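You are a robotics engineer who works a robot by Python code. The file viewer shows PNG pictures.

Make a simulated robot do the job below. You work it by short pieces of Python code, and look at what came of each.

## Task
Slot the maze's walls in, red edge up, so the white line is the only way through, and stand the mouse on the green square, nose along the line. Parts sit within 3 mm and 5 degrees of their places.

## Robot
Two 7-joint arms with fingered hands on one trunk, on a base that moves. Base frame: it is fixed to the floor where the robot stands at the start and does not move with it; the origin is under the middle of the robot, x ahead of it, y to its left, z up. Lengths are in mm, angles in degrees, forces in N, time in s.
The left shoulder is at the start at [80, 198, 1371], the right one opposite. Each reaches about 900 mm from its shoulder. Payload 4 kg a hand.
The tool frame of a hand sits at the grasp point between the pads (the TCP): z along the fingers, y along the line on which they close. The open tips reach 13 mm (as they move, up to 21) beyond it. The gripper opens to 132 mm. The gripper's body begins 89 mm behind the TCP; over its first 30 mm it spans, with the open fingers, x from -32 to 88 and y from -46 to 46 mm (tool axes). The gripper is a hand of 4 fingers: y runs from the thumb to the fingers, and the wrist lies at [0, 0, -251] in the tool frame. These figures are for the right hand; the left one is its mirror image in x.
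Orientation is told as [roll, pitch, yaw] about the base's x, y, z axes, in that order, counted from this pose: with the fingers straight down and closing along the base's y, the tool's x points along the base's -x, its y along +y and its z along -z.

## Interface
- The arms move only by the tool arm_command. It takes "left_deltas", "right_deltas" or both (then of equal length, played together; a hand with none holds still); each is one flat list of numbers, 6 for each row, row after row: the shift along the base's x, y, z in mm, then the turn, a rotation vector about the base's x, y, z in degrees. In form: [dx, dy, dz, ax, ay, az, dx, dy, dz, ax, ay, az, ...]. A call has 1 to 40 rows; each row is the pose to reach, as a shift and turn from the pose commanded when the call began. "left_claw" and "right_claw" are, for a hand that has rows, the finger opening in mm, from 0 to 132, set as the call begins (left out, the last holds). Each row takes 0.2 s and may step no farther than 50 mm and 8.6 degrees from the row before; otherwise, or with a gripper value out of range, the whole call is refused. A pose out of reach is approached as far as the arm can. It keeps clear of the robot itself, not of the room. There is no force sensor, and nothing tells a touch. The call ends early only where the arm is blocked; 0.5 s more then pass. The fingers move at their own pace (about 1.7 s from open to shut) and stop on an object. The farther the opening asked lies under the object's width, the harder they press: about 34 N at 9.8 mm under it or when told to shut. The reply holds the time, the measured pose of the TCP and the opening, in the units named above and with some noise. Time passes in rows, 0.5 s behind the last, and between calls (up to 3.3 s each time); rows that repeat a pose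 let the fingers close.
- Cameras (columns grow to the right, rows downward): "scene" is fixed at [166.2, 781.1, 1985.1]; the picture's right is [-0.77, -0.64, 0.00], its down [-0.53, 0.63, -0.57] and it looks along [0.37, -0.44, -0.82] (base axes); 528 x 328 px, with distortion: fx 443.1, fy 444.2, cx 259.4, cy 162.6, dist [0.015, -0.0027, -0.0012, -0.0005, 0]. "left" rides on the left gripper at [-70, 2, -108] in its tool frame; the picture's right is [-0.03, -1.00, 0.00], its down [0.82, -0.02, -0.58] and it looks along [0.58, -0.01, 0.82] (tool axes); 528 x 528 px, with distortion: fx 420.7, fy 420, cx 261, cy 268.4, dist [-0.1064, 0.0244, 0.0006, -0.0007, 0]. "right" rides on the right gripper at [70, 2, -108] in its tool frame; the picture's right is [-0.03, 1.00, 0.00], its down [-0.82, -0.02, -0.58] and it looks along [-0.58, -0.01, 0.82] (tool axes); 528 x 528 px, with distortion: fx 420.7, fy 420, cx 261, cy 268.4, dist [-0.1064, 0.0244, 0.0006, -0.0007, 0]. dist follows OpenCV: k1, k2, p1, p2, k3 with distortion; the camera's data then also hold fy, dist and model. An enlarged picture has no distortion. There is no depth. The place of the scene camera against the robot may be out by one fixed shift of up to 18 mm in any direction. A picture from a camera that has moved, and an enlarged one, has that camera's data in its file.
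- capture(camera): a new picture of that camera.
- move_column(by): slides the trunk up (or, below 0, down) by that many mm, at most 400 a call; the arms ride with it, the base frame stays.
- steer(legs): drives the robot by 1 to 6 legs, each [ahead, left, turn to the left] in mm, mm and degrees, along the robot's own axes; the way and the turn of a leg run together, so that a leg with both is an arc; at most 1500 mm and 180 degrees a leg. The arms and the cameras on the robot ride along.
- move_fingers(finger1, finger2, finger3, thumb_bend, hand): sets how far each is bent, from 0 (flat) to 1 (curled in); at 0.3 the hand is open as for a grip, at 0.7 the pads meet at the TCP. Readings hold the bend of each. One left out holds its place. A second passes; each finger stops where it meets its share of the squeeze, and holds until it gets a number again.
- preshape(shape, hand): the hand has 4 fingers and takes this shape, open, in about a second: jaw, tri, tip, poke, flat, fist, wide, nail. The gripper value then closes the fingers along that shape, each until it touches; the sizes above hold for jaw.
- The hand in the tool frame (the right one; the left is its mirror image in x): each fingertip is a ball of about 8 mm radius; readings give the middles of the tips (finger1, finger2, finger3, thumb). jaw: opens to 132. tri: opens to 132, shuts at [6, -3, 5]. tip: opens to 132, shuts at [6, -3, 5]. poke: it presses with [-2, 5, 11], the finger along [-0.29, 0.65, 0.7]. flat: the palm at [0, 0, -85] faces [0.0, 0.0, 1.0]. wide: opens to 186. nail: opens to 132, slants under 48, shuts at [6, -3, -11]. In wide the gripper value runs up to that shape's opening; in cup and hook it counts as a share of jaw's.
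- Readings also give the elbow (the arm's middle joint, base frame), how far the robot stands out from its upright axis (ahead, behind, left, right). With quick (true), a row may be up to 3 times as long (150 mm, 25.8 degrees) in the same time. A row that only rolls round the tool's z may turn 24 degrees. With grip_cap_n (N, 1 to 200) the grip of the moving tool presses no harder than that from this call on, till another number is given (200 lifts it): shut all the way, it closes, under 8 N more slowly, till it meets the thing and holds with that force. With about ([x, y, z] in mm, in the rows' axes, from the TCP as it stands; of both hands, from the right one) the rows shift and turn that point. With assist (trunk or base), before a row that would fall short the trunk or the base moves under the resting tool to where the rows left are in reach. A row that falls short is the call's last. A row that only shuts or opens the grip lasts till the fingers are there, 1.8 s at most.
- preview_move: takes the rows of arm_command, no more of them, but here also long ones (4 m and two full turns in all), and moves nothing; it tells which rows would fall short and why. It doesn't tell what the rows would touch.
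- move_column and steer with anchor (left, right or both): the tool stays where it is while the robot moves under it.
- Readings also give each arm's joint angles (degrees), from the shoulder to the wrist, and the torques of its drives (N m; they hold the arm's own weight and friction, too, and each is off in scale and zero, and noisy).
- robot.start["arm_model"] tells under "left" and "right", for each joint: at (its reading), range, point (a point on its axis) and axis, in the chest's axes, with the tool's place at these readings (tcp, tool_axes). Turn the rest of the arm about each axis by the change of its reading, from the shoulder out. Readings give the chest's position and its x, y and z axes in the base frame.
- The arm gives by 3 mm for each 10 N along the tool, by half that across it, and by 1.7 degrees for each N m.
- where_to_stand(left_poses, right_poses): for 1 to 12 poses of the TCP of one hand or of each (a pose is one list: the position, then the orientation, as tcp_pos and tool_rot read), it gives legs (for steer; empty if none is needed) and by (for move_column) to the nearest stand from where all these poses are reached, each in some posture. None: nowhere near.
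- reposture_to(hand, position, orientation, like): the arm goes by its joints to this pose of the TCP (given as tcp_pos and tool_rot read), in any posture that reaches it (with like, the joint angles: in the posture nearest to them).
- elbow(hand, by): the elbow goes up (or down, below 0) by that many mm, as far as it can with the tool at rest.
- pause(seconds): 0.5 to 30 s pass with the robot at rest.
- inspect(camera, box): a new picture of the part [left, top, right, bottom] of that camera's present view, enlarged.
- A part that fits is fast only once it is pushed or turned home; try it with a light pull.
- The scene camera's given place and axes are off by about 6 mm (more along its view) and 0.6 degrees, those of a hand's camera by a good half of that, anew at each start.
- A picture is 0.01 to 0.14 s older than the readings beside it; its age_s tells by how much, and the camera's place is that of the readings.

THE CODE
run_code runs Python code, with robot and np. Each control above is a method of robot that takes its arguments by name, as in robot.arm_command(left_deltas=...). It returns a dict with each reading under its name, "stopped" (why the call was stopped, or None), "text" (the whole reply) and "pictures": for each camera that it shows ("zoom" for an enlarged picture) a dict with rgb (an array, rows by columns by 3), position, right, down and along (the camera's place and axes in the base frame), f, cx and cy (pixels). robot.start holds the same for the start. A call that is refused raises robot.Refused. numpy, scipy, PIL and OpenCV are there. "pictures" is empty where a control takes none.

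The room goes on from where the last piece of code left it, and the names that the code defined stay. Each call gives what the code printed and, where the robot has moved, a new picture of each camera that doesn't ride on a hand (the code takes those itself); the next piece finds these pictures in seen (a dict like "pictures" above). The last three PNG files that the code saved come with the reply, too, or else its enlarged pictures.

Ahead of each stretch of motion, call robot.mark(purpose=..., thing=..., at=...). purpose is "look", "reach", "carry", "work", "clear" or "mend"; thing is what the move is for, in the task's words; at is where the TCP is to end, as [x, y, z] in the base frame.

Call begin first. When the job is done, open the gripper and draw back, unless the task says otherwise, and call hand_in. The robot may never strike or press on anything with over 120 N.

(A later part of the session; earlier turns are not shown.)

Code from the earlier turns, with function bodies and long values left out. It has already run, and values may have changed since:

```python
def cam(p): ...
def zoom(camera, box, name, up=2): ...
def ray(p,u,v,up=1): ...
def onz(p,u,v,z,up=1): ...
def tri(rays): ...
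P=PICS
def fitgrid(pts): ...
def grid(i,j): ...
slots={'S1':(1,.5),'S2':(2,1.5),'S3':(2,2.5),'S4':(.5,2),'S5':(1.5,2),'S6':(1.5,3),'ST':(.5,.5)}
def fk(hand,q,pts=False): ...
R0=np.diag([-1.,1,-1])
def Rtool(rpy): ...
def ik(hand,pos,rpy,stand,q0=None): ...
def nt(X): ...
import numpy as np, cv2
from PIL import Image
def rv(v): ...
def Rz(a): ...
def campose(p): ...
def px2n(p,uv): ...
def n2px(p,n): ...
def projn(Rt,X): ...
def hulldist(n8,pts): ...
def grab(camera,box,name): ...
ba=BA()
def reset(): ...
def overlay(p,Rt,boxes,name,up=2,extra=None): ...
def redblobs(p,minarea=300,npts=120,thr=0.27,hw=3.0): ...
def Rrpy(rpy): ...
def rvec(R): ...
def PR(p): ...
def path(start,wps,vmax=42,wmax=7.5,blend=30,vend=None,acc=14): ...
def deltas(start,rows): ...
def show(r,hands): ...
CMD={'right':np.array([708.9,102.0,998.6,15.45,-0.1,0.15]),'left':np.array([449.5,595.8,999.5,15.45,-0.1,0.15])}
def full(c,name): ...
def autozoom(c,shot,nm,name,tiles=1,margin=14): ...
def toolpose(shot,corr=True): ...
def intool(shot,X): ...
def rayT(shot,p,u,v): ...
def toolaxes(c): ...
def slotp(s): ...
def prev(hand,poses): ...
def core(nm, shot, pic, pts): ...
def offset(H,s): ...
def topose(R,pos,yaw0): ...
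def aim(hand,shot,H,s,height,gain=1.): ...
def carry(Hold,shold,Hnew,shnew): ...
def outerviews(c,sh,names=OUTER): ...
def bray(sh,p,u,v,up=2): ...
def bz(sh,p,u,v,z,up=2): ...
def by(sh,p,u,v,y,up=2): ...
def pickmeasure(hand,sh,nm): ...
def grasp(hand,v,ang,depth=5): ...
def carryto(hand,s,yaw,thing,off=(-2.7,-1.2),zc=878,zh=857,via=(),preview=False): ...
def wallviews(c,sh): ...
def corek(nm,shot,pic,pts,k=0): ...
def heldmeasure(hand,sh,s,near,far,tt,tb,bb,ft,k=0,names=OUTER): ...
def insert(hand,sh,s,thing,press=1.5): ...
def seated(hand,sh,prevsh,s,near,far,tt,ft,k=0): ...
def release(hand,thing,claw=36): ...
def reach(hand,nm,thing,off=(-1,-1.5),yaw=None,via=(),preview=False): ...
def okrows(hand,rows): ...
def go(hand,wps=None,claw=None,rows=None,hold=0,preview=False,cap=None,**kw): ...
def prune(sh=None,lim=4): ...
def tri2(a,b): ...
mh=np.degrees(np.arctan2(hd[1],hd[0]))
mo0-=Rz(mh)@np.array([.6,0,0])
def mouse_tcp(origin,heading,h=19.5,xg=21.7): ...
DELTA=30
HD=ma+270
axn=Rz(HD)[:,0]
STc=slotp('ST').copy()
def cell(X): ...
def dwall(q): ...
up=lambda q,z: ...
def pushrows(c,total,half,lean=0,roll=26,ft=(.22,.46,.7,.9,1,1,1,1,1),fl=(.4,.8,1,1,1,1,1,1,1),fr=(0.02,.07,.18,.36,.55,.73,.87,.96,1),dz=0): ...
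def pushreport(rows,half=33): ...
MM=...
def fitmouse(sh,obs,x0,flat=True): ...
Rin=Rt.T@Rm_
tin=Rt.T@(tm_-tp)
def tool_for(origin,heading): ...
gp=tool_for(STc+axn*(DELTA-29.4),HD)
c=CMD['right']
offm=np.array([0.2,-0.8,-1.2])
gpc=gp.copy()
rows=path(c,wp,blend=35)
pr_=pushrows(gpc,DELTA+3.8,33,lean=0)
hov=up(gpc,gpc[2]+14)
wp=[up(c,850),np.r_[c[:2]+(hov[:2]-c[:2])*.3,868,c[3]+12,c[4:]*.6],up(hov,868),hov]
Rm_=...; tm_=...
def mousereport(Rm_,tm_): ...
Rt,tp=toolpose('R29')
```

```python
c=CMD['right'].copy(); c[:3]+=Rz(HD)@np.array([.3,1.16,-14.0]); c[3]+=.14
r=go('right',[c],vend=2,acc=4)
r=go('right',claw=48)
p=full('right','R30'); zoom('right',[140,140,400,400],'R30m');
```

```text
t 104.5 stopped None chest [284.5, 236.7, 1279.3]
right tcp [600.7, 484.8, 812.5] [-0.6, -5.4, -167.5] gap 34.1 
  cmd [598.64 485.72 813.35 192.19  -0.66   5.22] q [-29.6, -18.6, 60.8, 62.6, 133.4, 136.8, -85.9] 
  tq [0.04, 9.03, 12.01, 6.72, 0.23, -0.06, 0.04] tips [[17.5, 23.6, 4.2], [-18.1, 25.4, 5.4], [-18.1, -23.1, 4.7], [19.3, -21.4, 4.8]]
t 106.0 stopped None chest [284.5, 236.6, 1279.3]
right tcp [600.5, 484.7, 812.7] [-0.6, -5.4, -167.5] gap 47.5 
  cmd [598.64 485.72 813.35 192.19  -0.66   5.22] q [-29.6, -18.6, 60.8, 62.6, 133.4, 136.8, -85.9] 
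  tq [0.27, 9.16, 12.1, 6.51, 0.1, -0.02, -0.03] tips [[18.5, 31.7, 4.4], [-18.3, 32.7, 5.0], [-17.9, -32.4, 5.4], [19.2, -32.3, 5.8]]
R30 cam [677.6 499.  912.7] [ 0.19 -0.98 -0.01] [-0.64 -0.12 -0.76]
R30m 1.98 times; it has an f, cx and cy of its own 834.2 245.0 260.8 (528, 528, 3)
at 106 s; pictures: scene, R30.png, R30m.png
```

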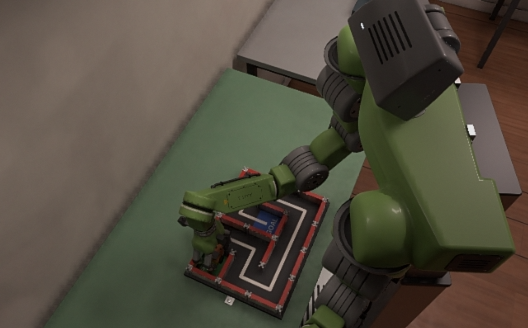

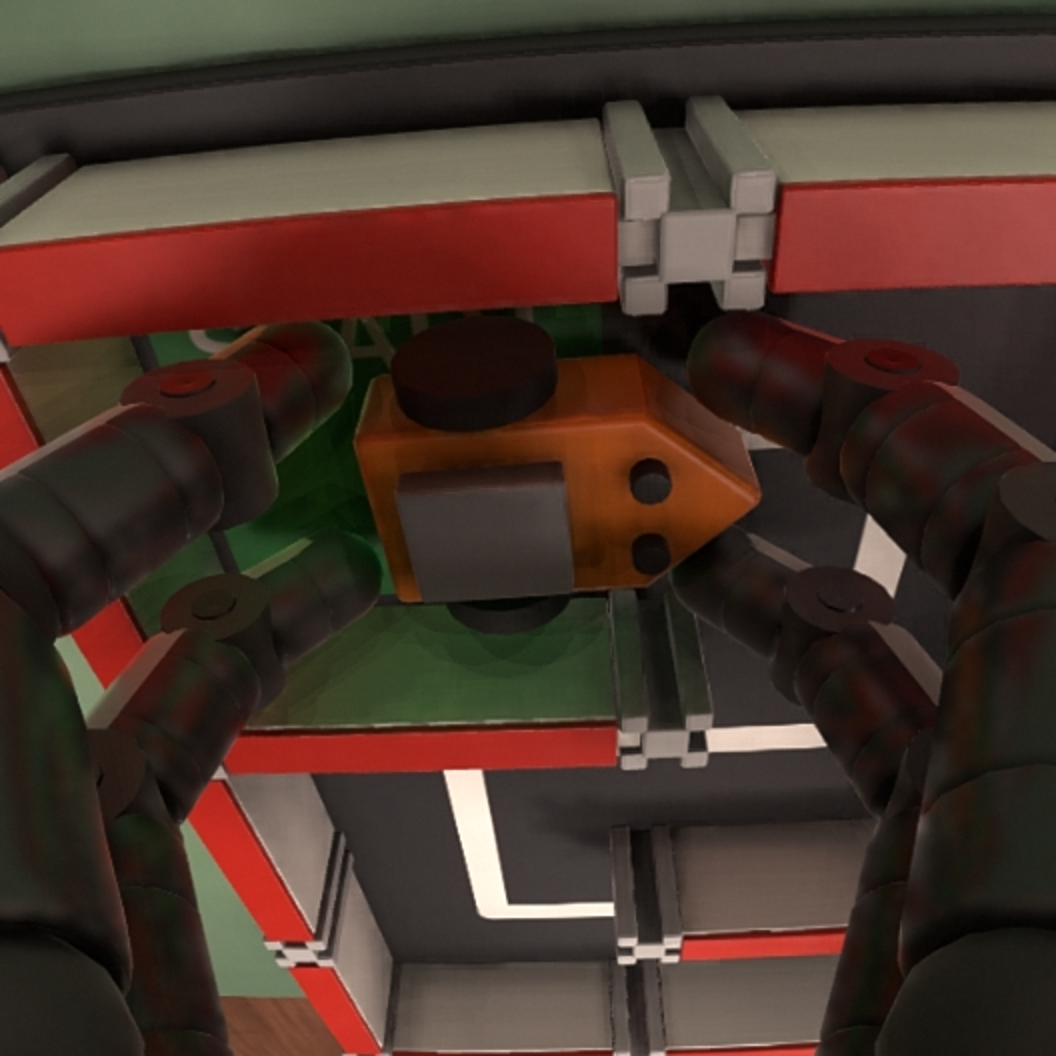

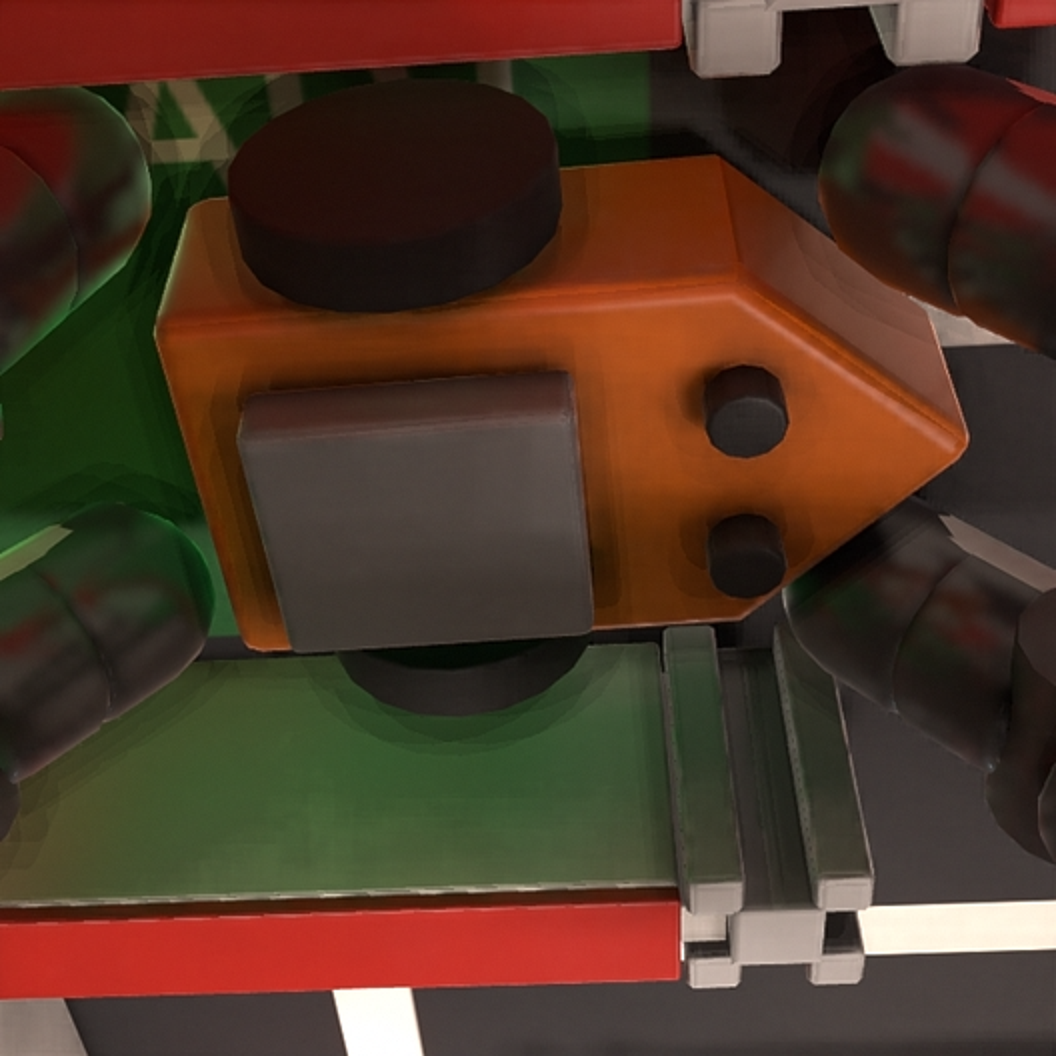

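```python
def locate(sh,cores):
    ba.shot(sh,'right',P[sh],sig=(1.2,1.2,1.2,.1,.1,.1))
    for nm,pic,pts in cores: corek(nm,sh,pic,pts,2)
    ba.solve(free=['n_'+sh],fs=20); outerviews('right',sh)
    for fs in(6,2): ba.solve(free=['n_'+sh],fs=fs)
    prune(sh,3); ba.solve(free=['n_'+sh],fs=1.5); ba.report(keys=['n_'+sh],shots=[sh])
locate('R30',[((0,1),'R30',[(661,212),(737,209),(729,278),(661,281)]),((1,1),'R30m',[(731,914),(825,911),(821,961),(733,964)])])
xm,(Rm_,tm_)=fitmouse('R30',[('R30m',dict(eL=(747,424),eR=(746,572),brL=(241,442),bfL=(573,413),bfR=(588,631),brR=(295,651),nose=(964,446),rL=(164,337),rR=(250,646),sL=(739,280),sR=(738,617),sLb=(719,156),rLb=(192,202),wL=(395,158)))],[*STc,HD])
mousereport(Rm_,tm_); Rt,tp=toolpose('R30'); print('off',tp-CMD['right'][:3])
TIPS=np.array([[18.1-.6,32.2+.45,5],[-18.1-.6,32.2+.45,5],[-18.1-.6,-32.2+.45,5],[18.1-.6,-32.2+.45,5]])
for q in TIPS: print('tip in cell',cell(tp+Rt@q),'in mouse',Rm_.T@(tp+Rt@q-tm_))
```

```text
[((2.5, 0), 1), ((1.5, 0), 1), ((0.5, 0), 1), ((0.5, 0), 0), ((0, 0.5), 1), ((0, 1.5), 1)]
dropped 1
n_R30 [-1.26 -0.24  0.79  0.06  0.01 -0.01] +- [0.02 0.11 0.07 0.05 0.01 0.01]
R30 (0, 1):0.6 (1, 1):1.0 (2.5, 0):0.3 (1.5, 0):0.4 (0, 0.5):0.6 (0, 1.5):1.1
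mouse [588.32 505.34 793.41 287.12   0.01   0.01] res {'eL': 0.1, 'eR': 0.3, 'brL': 0.3, 'bfL': 0.1, 'bfR': 0.3, 'brR': 0.1, 'nose': 0.2, 'rL': 0.4, 'rR': 0.1, 'sL': 0.3, 'sR': 0.3, 'sLb': 0.2, 'rLb': 0.3, 'wL': 0.1}
centre in cell [29.51 -0.02 -0.34] rot [0.01 0.01 1.71]
off [-1.05 -0.66 -0.75]
tip in cell [55.54 17.86 11.75] in mouse [55.95 17.1  12.1 ]
tip in cell [ 53.67 -18.13  15.16] in mouse [ 53.01 -18.82  15.51]
tip in cell [-10.63 -14.7   16.1 ] in mouse [-11.16 -13.48  16.43]
tip in cell [-8.76 21.29 12.69] in mouse [-8.22 22.44 13.02]
at 106 s; pictures: 311_zoom.png, 312_zoom.png, 313_zoom.png
```

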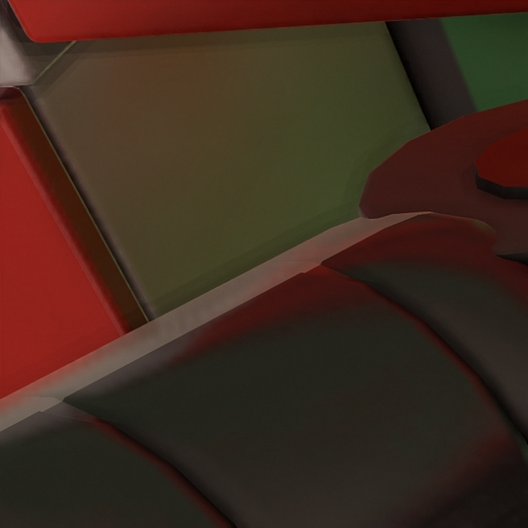

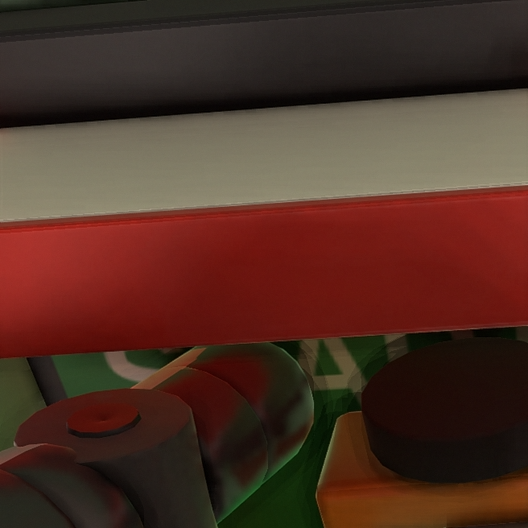

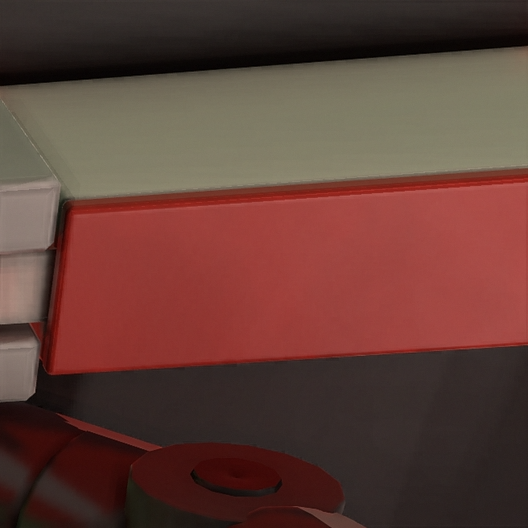

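```python
FM=np.array([-.6,32.65,5.])
cur=topose(Rt@R0,tp,192); dpos=tp-CMD['right'][:3]; dRo=PR(cur)@PR(CMD['right']).T; print('rot off',rvec(dRo))
def pushpose(th,lam,u,v,h,psi):
    R=Rz(HD+psi)@rv([0,th,0])@rv([-lam,0,0])@Rz(-90)
    pos=STc+Rz(HD)@np.array([u,v,h])-(R@R0)@FM
    return topose(R,pos,195)
def tocmd(q): return topose(dRo.T@PR(q),q[:3]-dpos,q[3])
plan=[(6.5,3.6,54.4,.1,13.5,-1.5),(14,1.8,54,.4,13.5,0),(21.5,.5,53.3,.6,13.5,1.2),(27,0,52,.65,13.5,1.7),(28,0,48.5,.6,13.5,1.6),(28,0,42.5,.45,13.5,1.25),(28,0,36,.3,13.5,.8),(28,0,30,.15,13.5,.4),(28,0,25.5,.05,13.5,.12),(28,0,22.7,0,13.5,0),(28,0,21.5,0,13.5,0)]
des=[pushpose(*x) for x in plan]; pushreport([cur]+des,32.2)
rows=[tocmd(q) for q in des]
okrows('right',rows+[tocmd(pushpose(28,0,17,0,13.5,0))])
robot.mark(purpose='work',thing='mouse',at=[float(x) for x in rows[-1][:3]])
r=go('right',rows=rows)
p=full('right','R31'); zoom('right',[100,130,400,430],'R31m');
```

```text
rot off [0.34 0.24 0.19]
[([-9.2, 21.8, 12.7], 3.4), ([-11.0, -14.0, 16.0], 3.0)] front [55.12 18.38 11.71] [ 53.26 -17.41  15.1 ]
[([-9.7, 20.3, 19.7], 10.1), ([-10.3, -15.6, 21.9], 9.9)] front [54.31 18.67 12.39] [ 53.62 -17.25  14.64]
[([-9.1, 19.0, 28.6], 17.7), ([-8.8, -17.0, 29.7], 17.9)] front [53.42 18.99 13.04] [ 53.7  -16.99  14.14]
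[([-7.5, 17.9, 37.1], 23.7), ([-6.6, -18.1, 37.4], 24.5)] front [52.43 19.19 13.51] [ 53.3  -16.8   13.81]
[([-6.3, 17.5, 42.9], 26.7), ([-5.2, -18.5, 42.9], 27.7)] front [51.05 19.23 13.7 ] [ 52.12 -16.75  13.7 ]
[([-9.3, 17.6, 43.9], 24.3), ([-8.3, -18.4, 43.9], 25.2)] front [47.58 19.18 13.71] [ 48.59 -16.8   13.71]
[([-15.2, 17.8, 43.9], 19.0), ([-14.4, -18.2, 43.9], 19.7)] front [41.7  19.04 13.71] [ 42.48 -16.95  13.71]
[([-21.5, 18.1, 43.9], 13.6), ([-21.0, -17.9, 43.9], 14.0)] front [35.34 18.89 13.71] [ 35.85 -17.1   13.71]
[([-27.4, 18.3, 43.9], 9.2), ([-27.1, -17.6, 43.9], 9.3)] front [29.47 18.75 13.71] [ 29.72 -17.25  13.71]
[([-31.8, 18.5, 43.9], 6.6), ([-31.7, -17.5, 43.9], 6.6)] front [25.06 18.65 13.71] [ 25.14 -17.35  13.71]
[([-34.6, 18.6, 43.9], 5.4), ([-34.6, -17.4, 43.9], 5.4)] front [22.3  18.6  13.71] [ 22.3  -17.4   13.71]
[([-35.8, 18.6, 43.9], 5.1), ([-35.8, -17.4, 43.9], 5.1)] front [21.1  18.6  13.71] [ 21.1  -17.4   13.71]
t 108.5 stopped None chest [285.7, 236.5, 1274.8]
right tcp [590.1, 510.0, 826.9] [-27.5, -0.3, -164.4] gap 47.0 
  cmd [589.44 511.31 827.74 195.26  26.68   7.12] q [-23.2, -27.5, 46.9, 90.6, 164.0, 109.5, -77.0] 
  tq [0.35, 6.45, 10.42, 6.69, 0.36, -0.17, -0.02] tips [[18.5, 31.7, 4.4], [-18.3, 32.7, 5.0], [-17.9, -32.4, 5.4], [19.2, -32.3, 5.8]]
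R31 cam [672.7 479.2 922.6] [ 0.21 -0.86 -0.46] [-0.66  0.22 -0.71]
R31m 1.71 times; it has an f, cx and cy of its own 718.2 283.4 243.2 (528, 528, 3)
at 109 s; pictures: scene, R31.png, R31m.png
```

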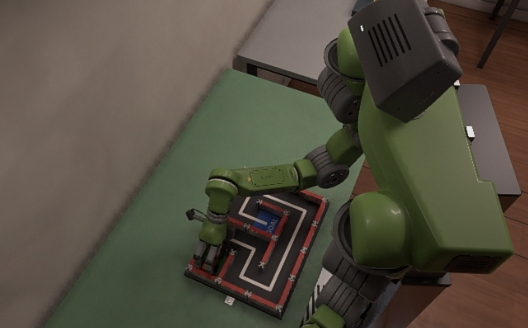

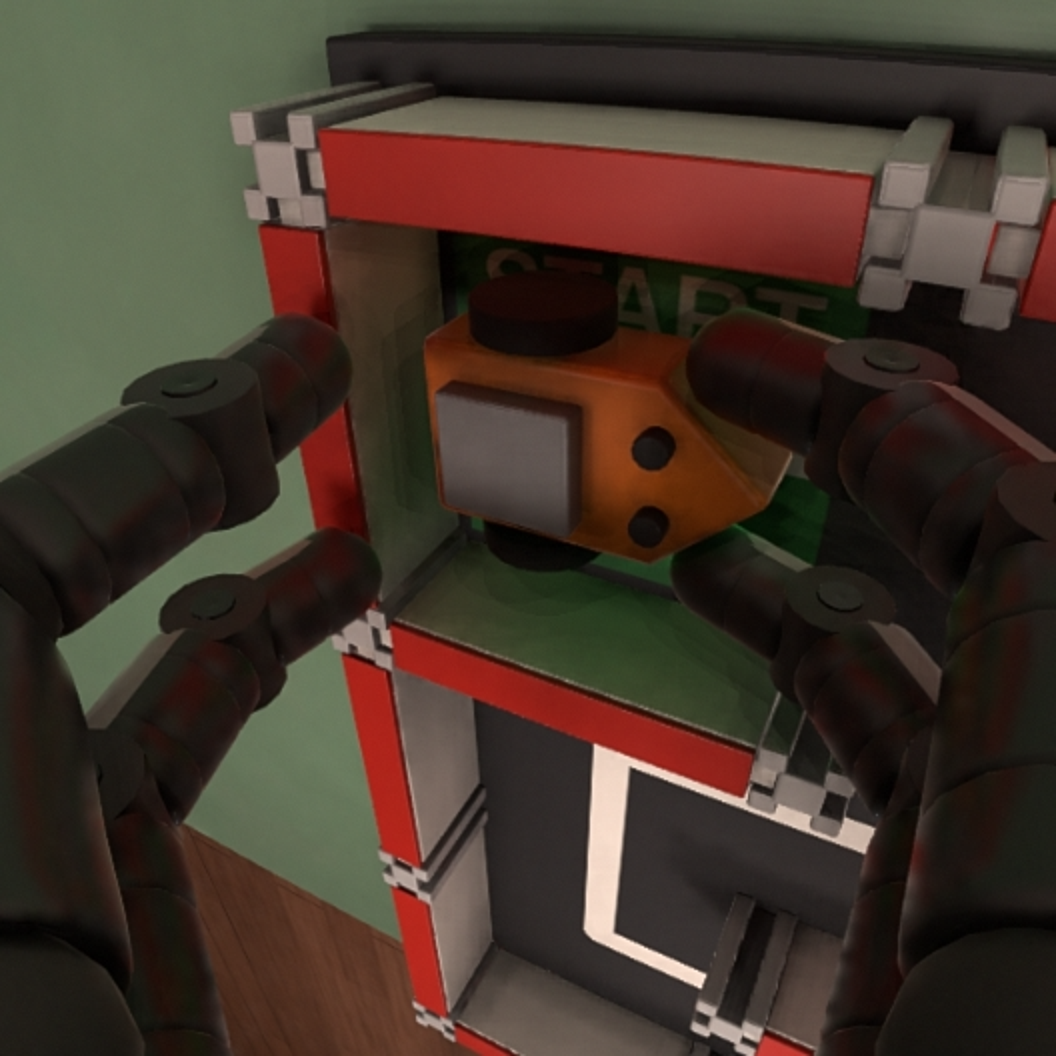

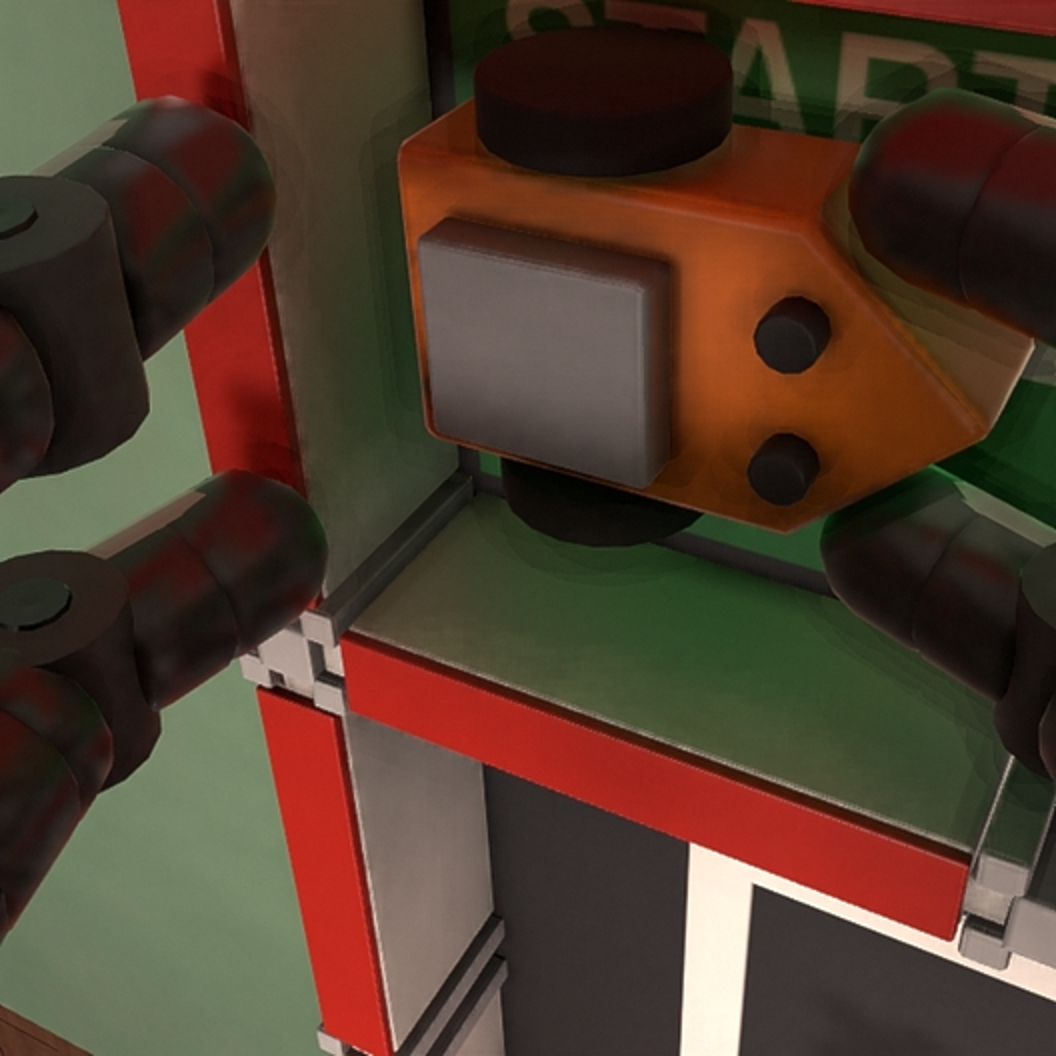

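```python
locate('R31',[((0,1),'R31',[(916,205),(996,213),(977,288),(902,276)]),((0,0),'R31',[(253,141),(293,143),(301,199),(261,194)])])
xm,(Rm_,tm_)=fitmouse('R31',[('R31m',dict(eL=(786,343),eR=(777,478),brL=(422,243),bfL=(642,289),bfR=(646,484),brR=(434,424),nose=(984,432),rL=(402,152),rR=(430,431),sL=(812,228),sR=(783,528),wL=(604,74)))],[*(STc-29.4*axn),HD],flat=False)
mousereport(Rm_,tm_); Rt,tp=toolpose('R31'); print('off',tp-CMD['right'][:3])
for q in TIPS: print('tip in cell',cell(tp+Rt@q),'in mouse',Rm_.T@(tp+Rt@q-tm_))
```

```text
[((2.5, 0), 1), ((1.5, 0), 1), ((0.5, 0), 1), ((0.5, 0), 1), ((0, 1.5), 1), ((0, 0.5), 1)]
dropped 0
n_R31 [-1.6   0.78 -0.01  0.02 -0.08  0.07] +- [0.02 0.1  0.07 0.05 0.01 0.01]
R31 (0, 1):1.4 (0, 0):0.6 (2.5, 0):0.1 (1.5, 0):0.1 (0.5, 0):0.3 (0.5, 0):0.6 (0, 1.5):0.8 (0, 0.5):0.2
mouse [582.03 534.35 793.19 285.73   0.02   0.13] res {'eL': 0.1, 'eR': 0.1, 'brL': 0.4, 'bfL': 0.5, 'bfR': 0.3, 'brR': 0.7, 'nose': 0.6, 'rL': 0.1, 'rR': 0.3, 'sL': 0.3, 'sR': 0.2, 'wL': 0.1}
centre in cell [-0.12  0.92 -0.63] rot [0.02 0.13 0.32]
off [ 0.   -0.48  0.25]
tip in cell [21.74 19.14 14.67] in mouse [51.32 18.1  15.34]
tip in cell [ 21.83 -17.06  14.82] in mouse [ 51.21 -18.1   15.5 ]
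tip in cell [-35.3  -17.08  44.54] in mouse [ -5.98 -17.79  45.09]
tip in cell [-35.39  19.12  44.39] in mouse [-5.87 18.41 44.93]
at 109 s; pictures: 323_zoom.png, 324_zoom.png, 325_zoom.png
```

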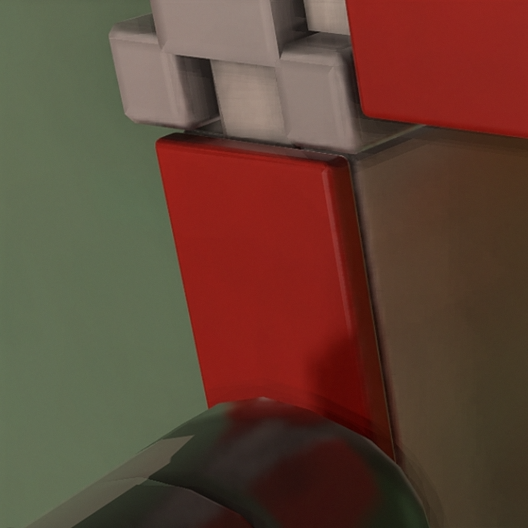

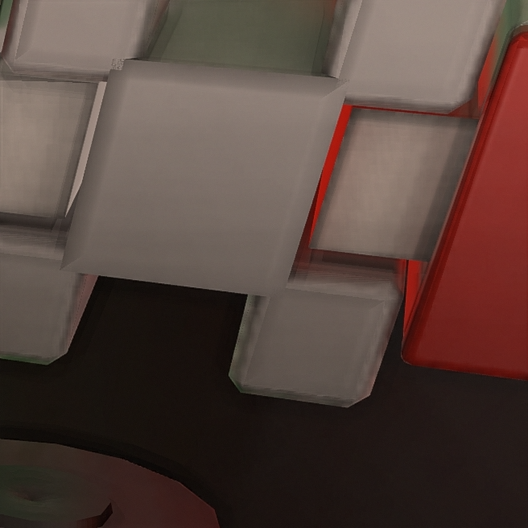

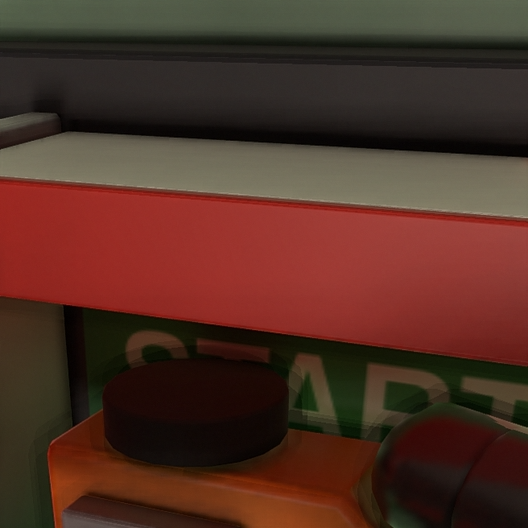

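```python
c=CMD['right'].copy(); end=np.array([735,345,925,195.,0,0])
robot.mark(purpose='clear',thing='mouse',at=[735.,345.,925.])
def mv(d,f=0): q=c.copy(); q[:3]+=Rz(HD)@np.array(d); q[4:]*=(1-f); return q
r=go('right',rows=[mv([3,0,.3]),mv([7,0,6]),mv([10,0,22],.1),mv([14,0,45],.3),mv([22,0,65],.5)])
r=go('right',[end],claw=132,acc=20)
p=full('right','R32'); zoom('scene',[175,160,345,325],'fin',up=2);
```

```text
t 110.0 stopped None chest [285.6, 236.7, 1274.8]
right tcp [594.9, 487.8, 893.3] [-14.0, -0.2, -164.7] gap 47.0 
  cmd [595.29 490.1  892.74 195.26  13.34   3.56] q [-27.4, -28.2, 65.8, 82.3, 135.8, 140.0, -90.8] 
  tq [0.17, 7.38, 11.37, 5.86, 0.16, -0.13, -0.02] tips [[18.5, 31.7, 4.4], [-18.3, 32.7, 5.0], [-17.9, -32.4, 5.4], [19.2, -32.3, 5.8]]
t 111.7 stopped None chest [285.5, 235.8, 1274.1]
right tcp [735.6, 341.9, 924.0] [0.1, -0.2, -164.7] gap 132.3 
  cmd [735. 345. 925. 195.   0.   0.] q [-1.5, -38.7, 93.9, 60.6, 112.7, 156.5, -133.9] 
  tq [0.24, 7.03, 12.43, 5.96, -0.04, -0.15, 0.0] tips [[18.5, 74.5, 5.1], [-17.6, 73.9, 5.3], [-18.1, -73.4, 5.8], [18.3, -74.2, 4.5]]
R32 cam [ 804.   359.8 1031.4] [ 0.24 -0.97  0.  ] [-0.56 -0.14 -0.81]
fin 2.00 times; it has an f, cx and cy of its own 884.5 262.7 5.1 (328, 528, 3)
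at 112 s; pictures: scene, R32.png, fin.png
```

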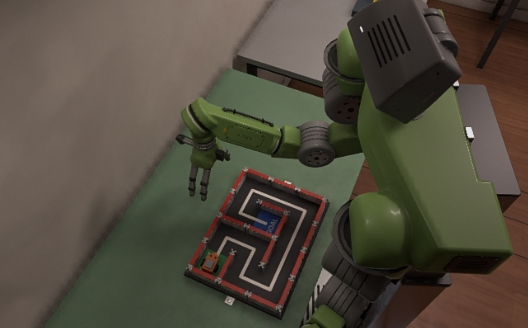

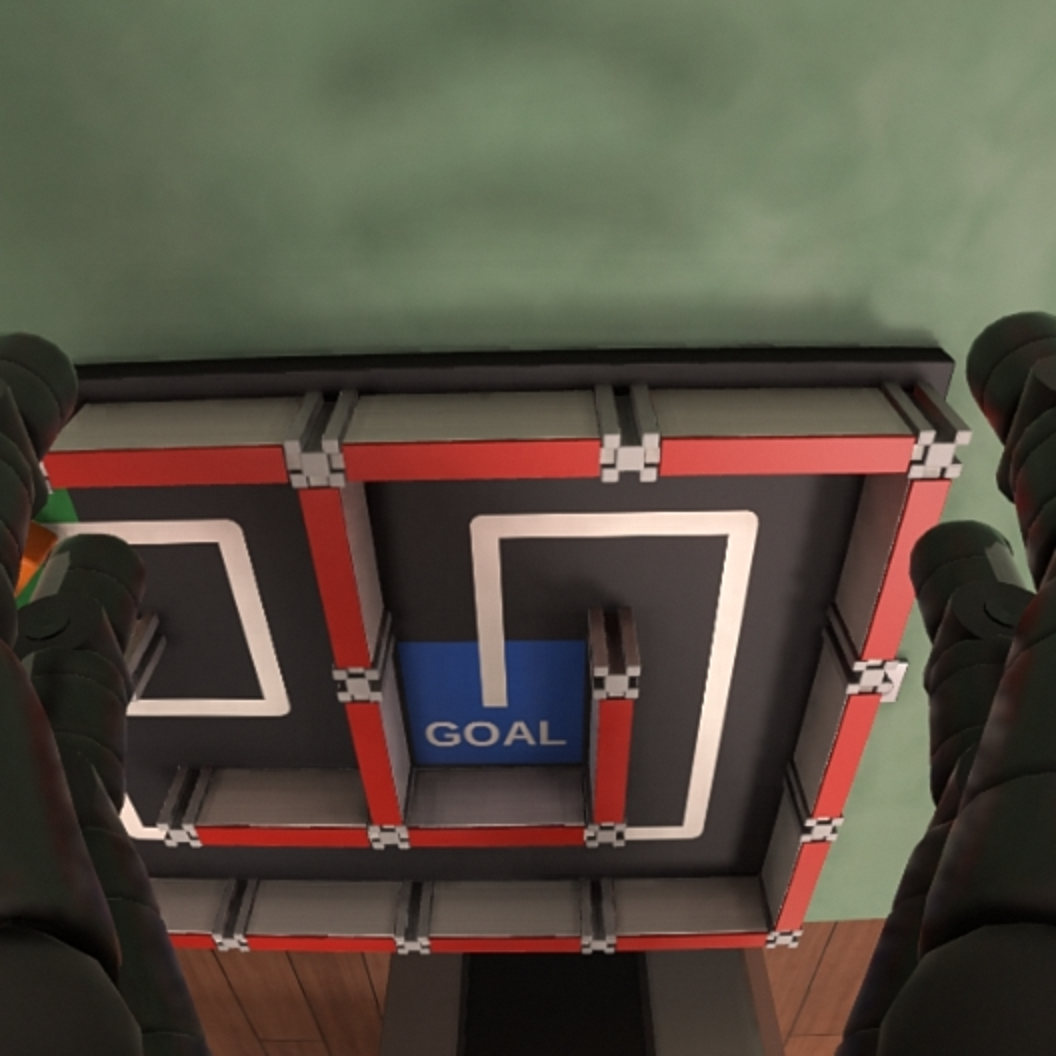

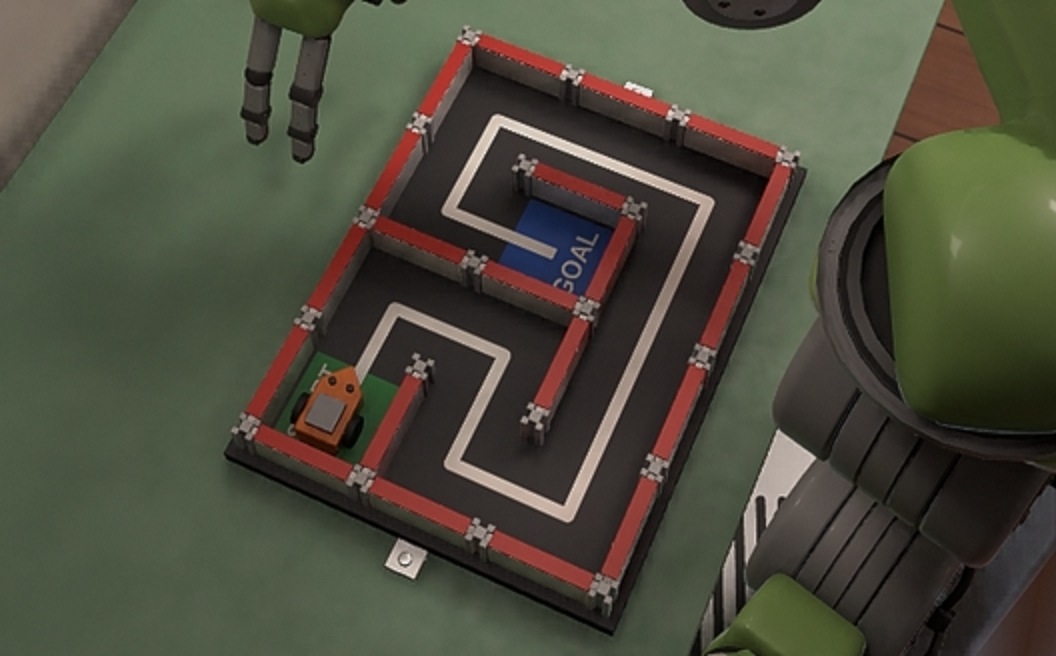

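```python
z=zoom('scene',[180,235,262,286],'finm')
Rt=ba.cam('sc'); im=cv2.resize(z['rgb'],None,fx=2,fy=2,interpolation=cv2.INTER_CUBIC).copy()
o=STc-29.4*axn
for k,q in MM.items():
    if k in('eL','eR','brL','bfL','bfR','brR','nose','rL','rR','sL','sR'):
        u=(n2px(z,projn(Rt,o+Rz(HD)@np.array(q))[0])[0]+.5)*2-.5; cv2.circle(im,tuple(np.round(u).astype(int).tolist()),2,(0,255,255),-1)
Image.fromarray(im).save('finm_o.png'); print('px per mm',2*z['f']/np.linalg.norm(STc-Rt[1]))
zs=[z,grab('scene',[205,195,293,250],'fs1'),grab('scene',[225,225,313,280],'fs2')]
for s in ('S1','S2','S3','S4','S5','S6'):
    R,t=ba.pose(slots[s]); k='fin'+s; ba.add(k,[*t,0,0,np.degrees(np.arctan2(R[1,0],R[0,0]))],[5,5,5,.3,1,3])
for zz in zs: ba.addpic('sc',zz,['fin'+s for s in('S1','S2','S3','S4','S5','S6')],minarea=1200,tol=2)
ba.shot('R32','right',P['R32'],sig=(1.2,1.2,1.2,.1,.1,.1)); outerviews('right','R32')
for fs in(10,3,1.5): ba.solve(free=['n_R32'],fs=fs)
for s in ('S2','S3','S4','S5','S6'):
    for zz in autozoom('right','R32','fin'+s,'f'+s,1): ba.addpic('R32',zz,['fin'+s],minarea=2500,tol=2)
for fs in(5,1.5): ba.solve(free=['fin'+s for s in('S1','S2','S3','S4','S5','S6')],fs=fs)
for s in ('S1','S2','S3','S4','S5','S6'):
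    R,t=ba.pose('fin'+s); Rs,ts=ba.pose(slots[s]); print(s,Rs.T@(t-ts),rvec(Rs.T@R),ba.sd['fin'+s][:3])
```

```text
finm 6.44 times; it has an f, cx and cy of its own 2854.1 510.9 -464.8 (328, 528, 3)
px per mm 4.369050344259487
[((3, 2.5), 1), ((3, 1.5), 1), ((3, 3.5), 1), ((2.5, 4), 1), ((1.5, 4), 1), ((0.5, 4), 1), ((0, 1.5), 1), ((0, 2.5), 1), ((0, 3.5), 1)]
S1 [-1.33 -0.47 -4.33] [ 0.04 -0.12 -0.02] [1.18 0.97 3.73]
S2 [ 0.53  0.56 -0.38] [0.17 0.06 0.05] [0.06 0.12 0.05]
S3 [ 0.43  0.47 -0.4 ] [ 0.22 -0.05  0.17] [0.06 0.1  0.05]
S4 [-0.01  0.44 -0.07] [-0.16 -0.6   0.18] [0.11 0.03 0.11]
S5 [-0.4  -0.07 -0.1 ] [-0.05 -0.66  0.4 ] [0.1  0.03 0.07]
S6 [-0.18 -0.27 -0.13] [ 0.1  -0.67  0.23] [0.19 0.08 0.16]
at 112 s; pictures: finm.png, finm_o.png
```

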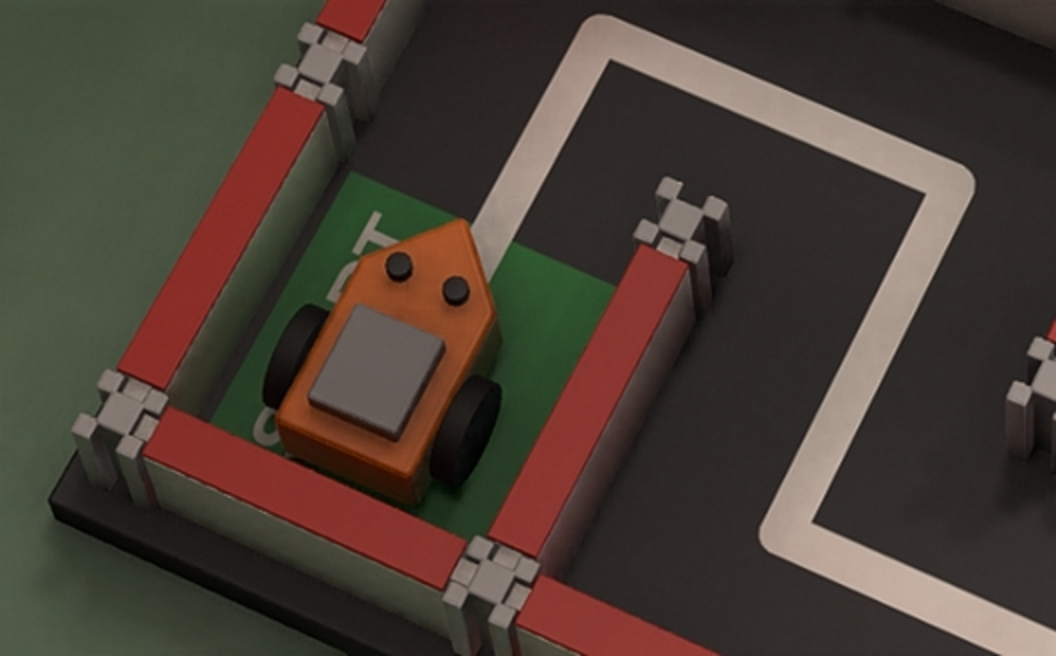

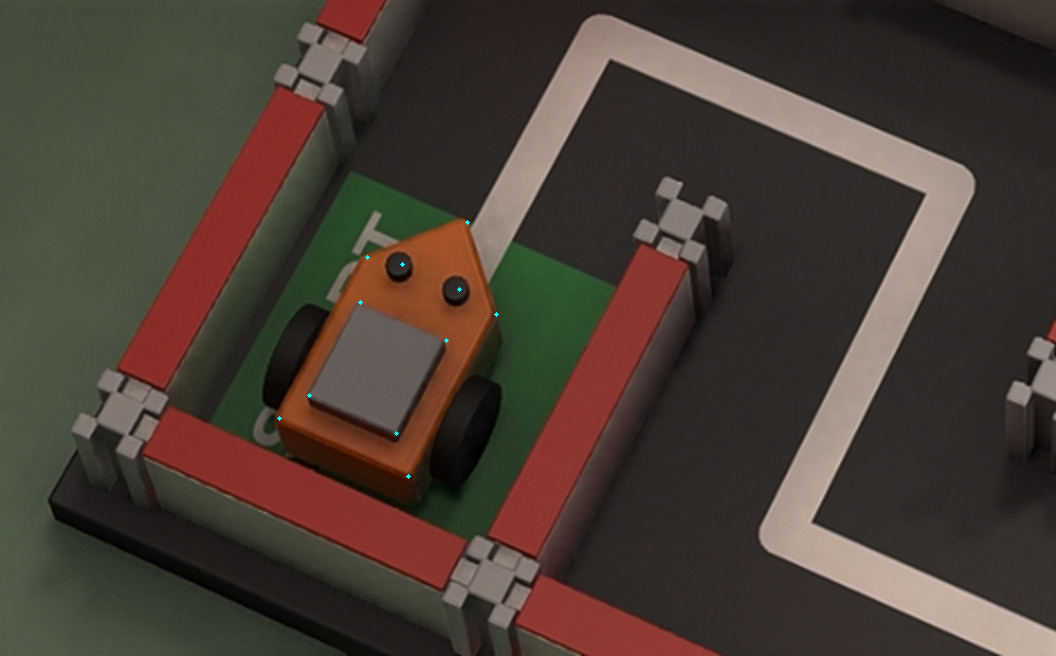

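```python
print(ba.addpic('R31',P['R31m'],['finS1'],minarea=4000,tol=4))
ba.v['finS1']=ba.pr['finS1'][0].copy()
for fs in(5,1.5): ba.solve(free=['finS1'],fs=fs)
R,t=ba.pose('finS1'); Rs,ts=ba.pose(slots['S1']); print(Rs.T@(t-ts),rvec(Rs.T@R),ba.sd['finS1'][:3])
print([round(float(np.median(np.abs(ba.res(o)[0]*o[3]))),1) for o in ba.obs if o[1]=='finS1'])
```

```text
1
[-0.    0.49 -0.27] [-0.02 -0.19 -0.03] [0.05 0.1  0.06]
[0.2, 0.2, 0.4]
at 112 s; pictures: none, as the robot has not moved
```

Request:
hand_in()

```text
Handed in.
```

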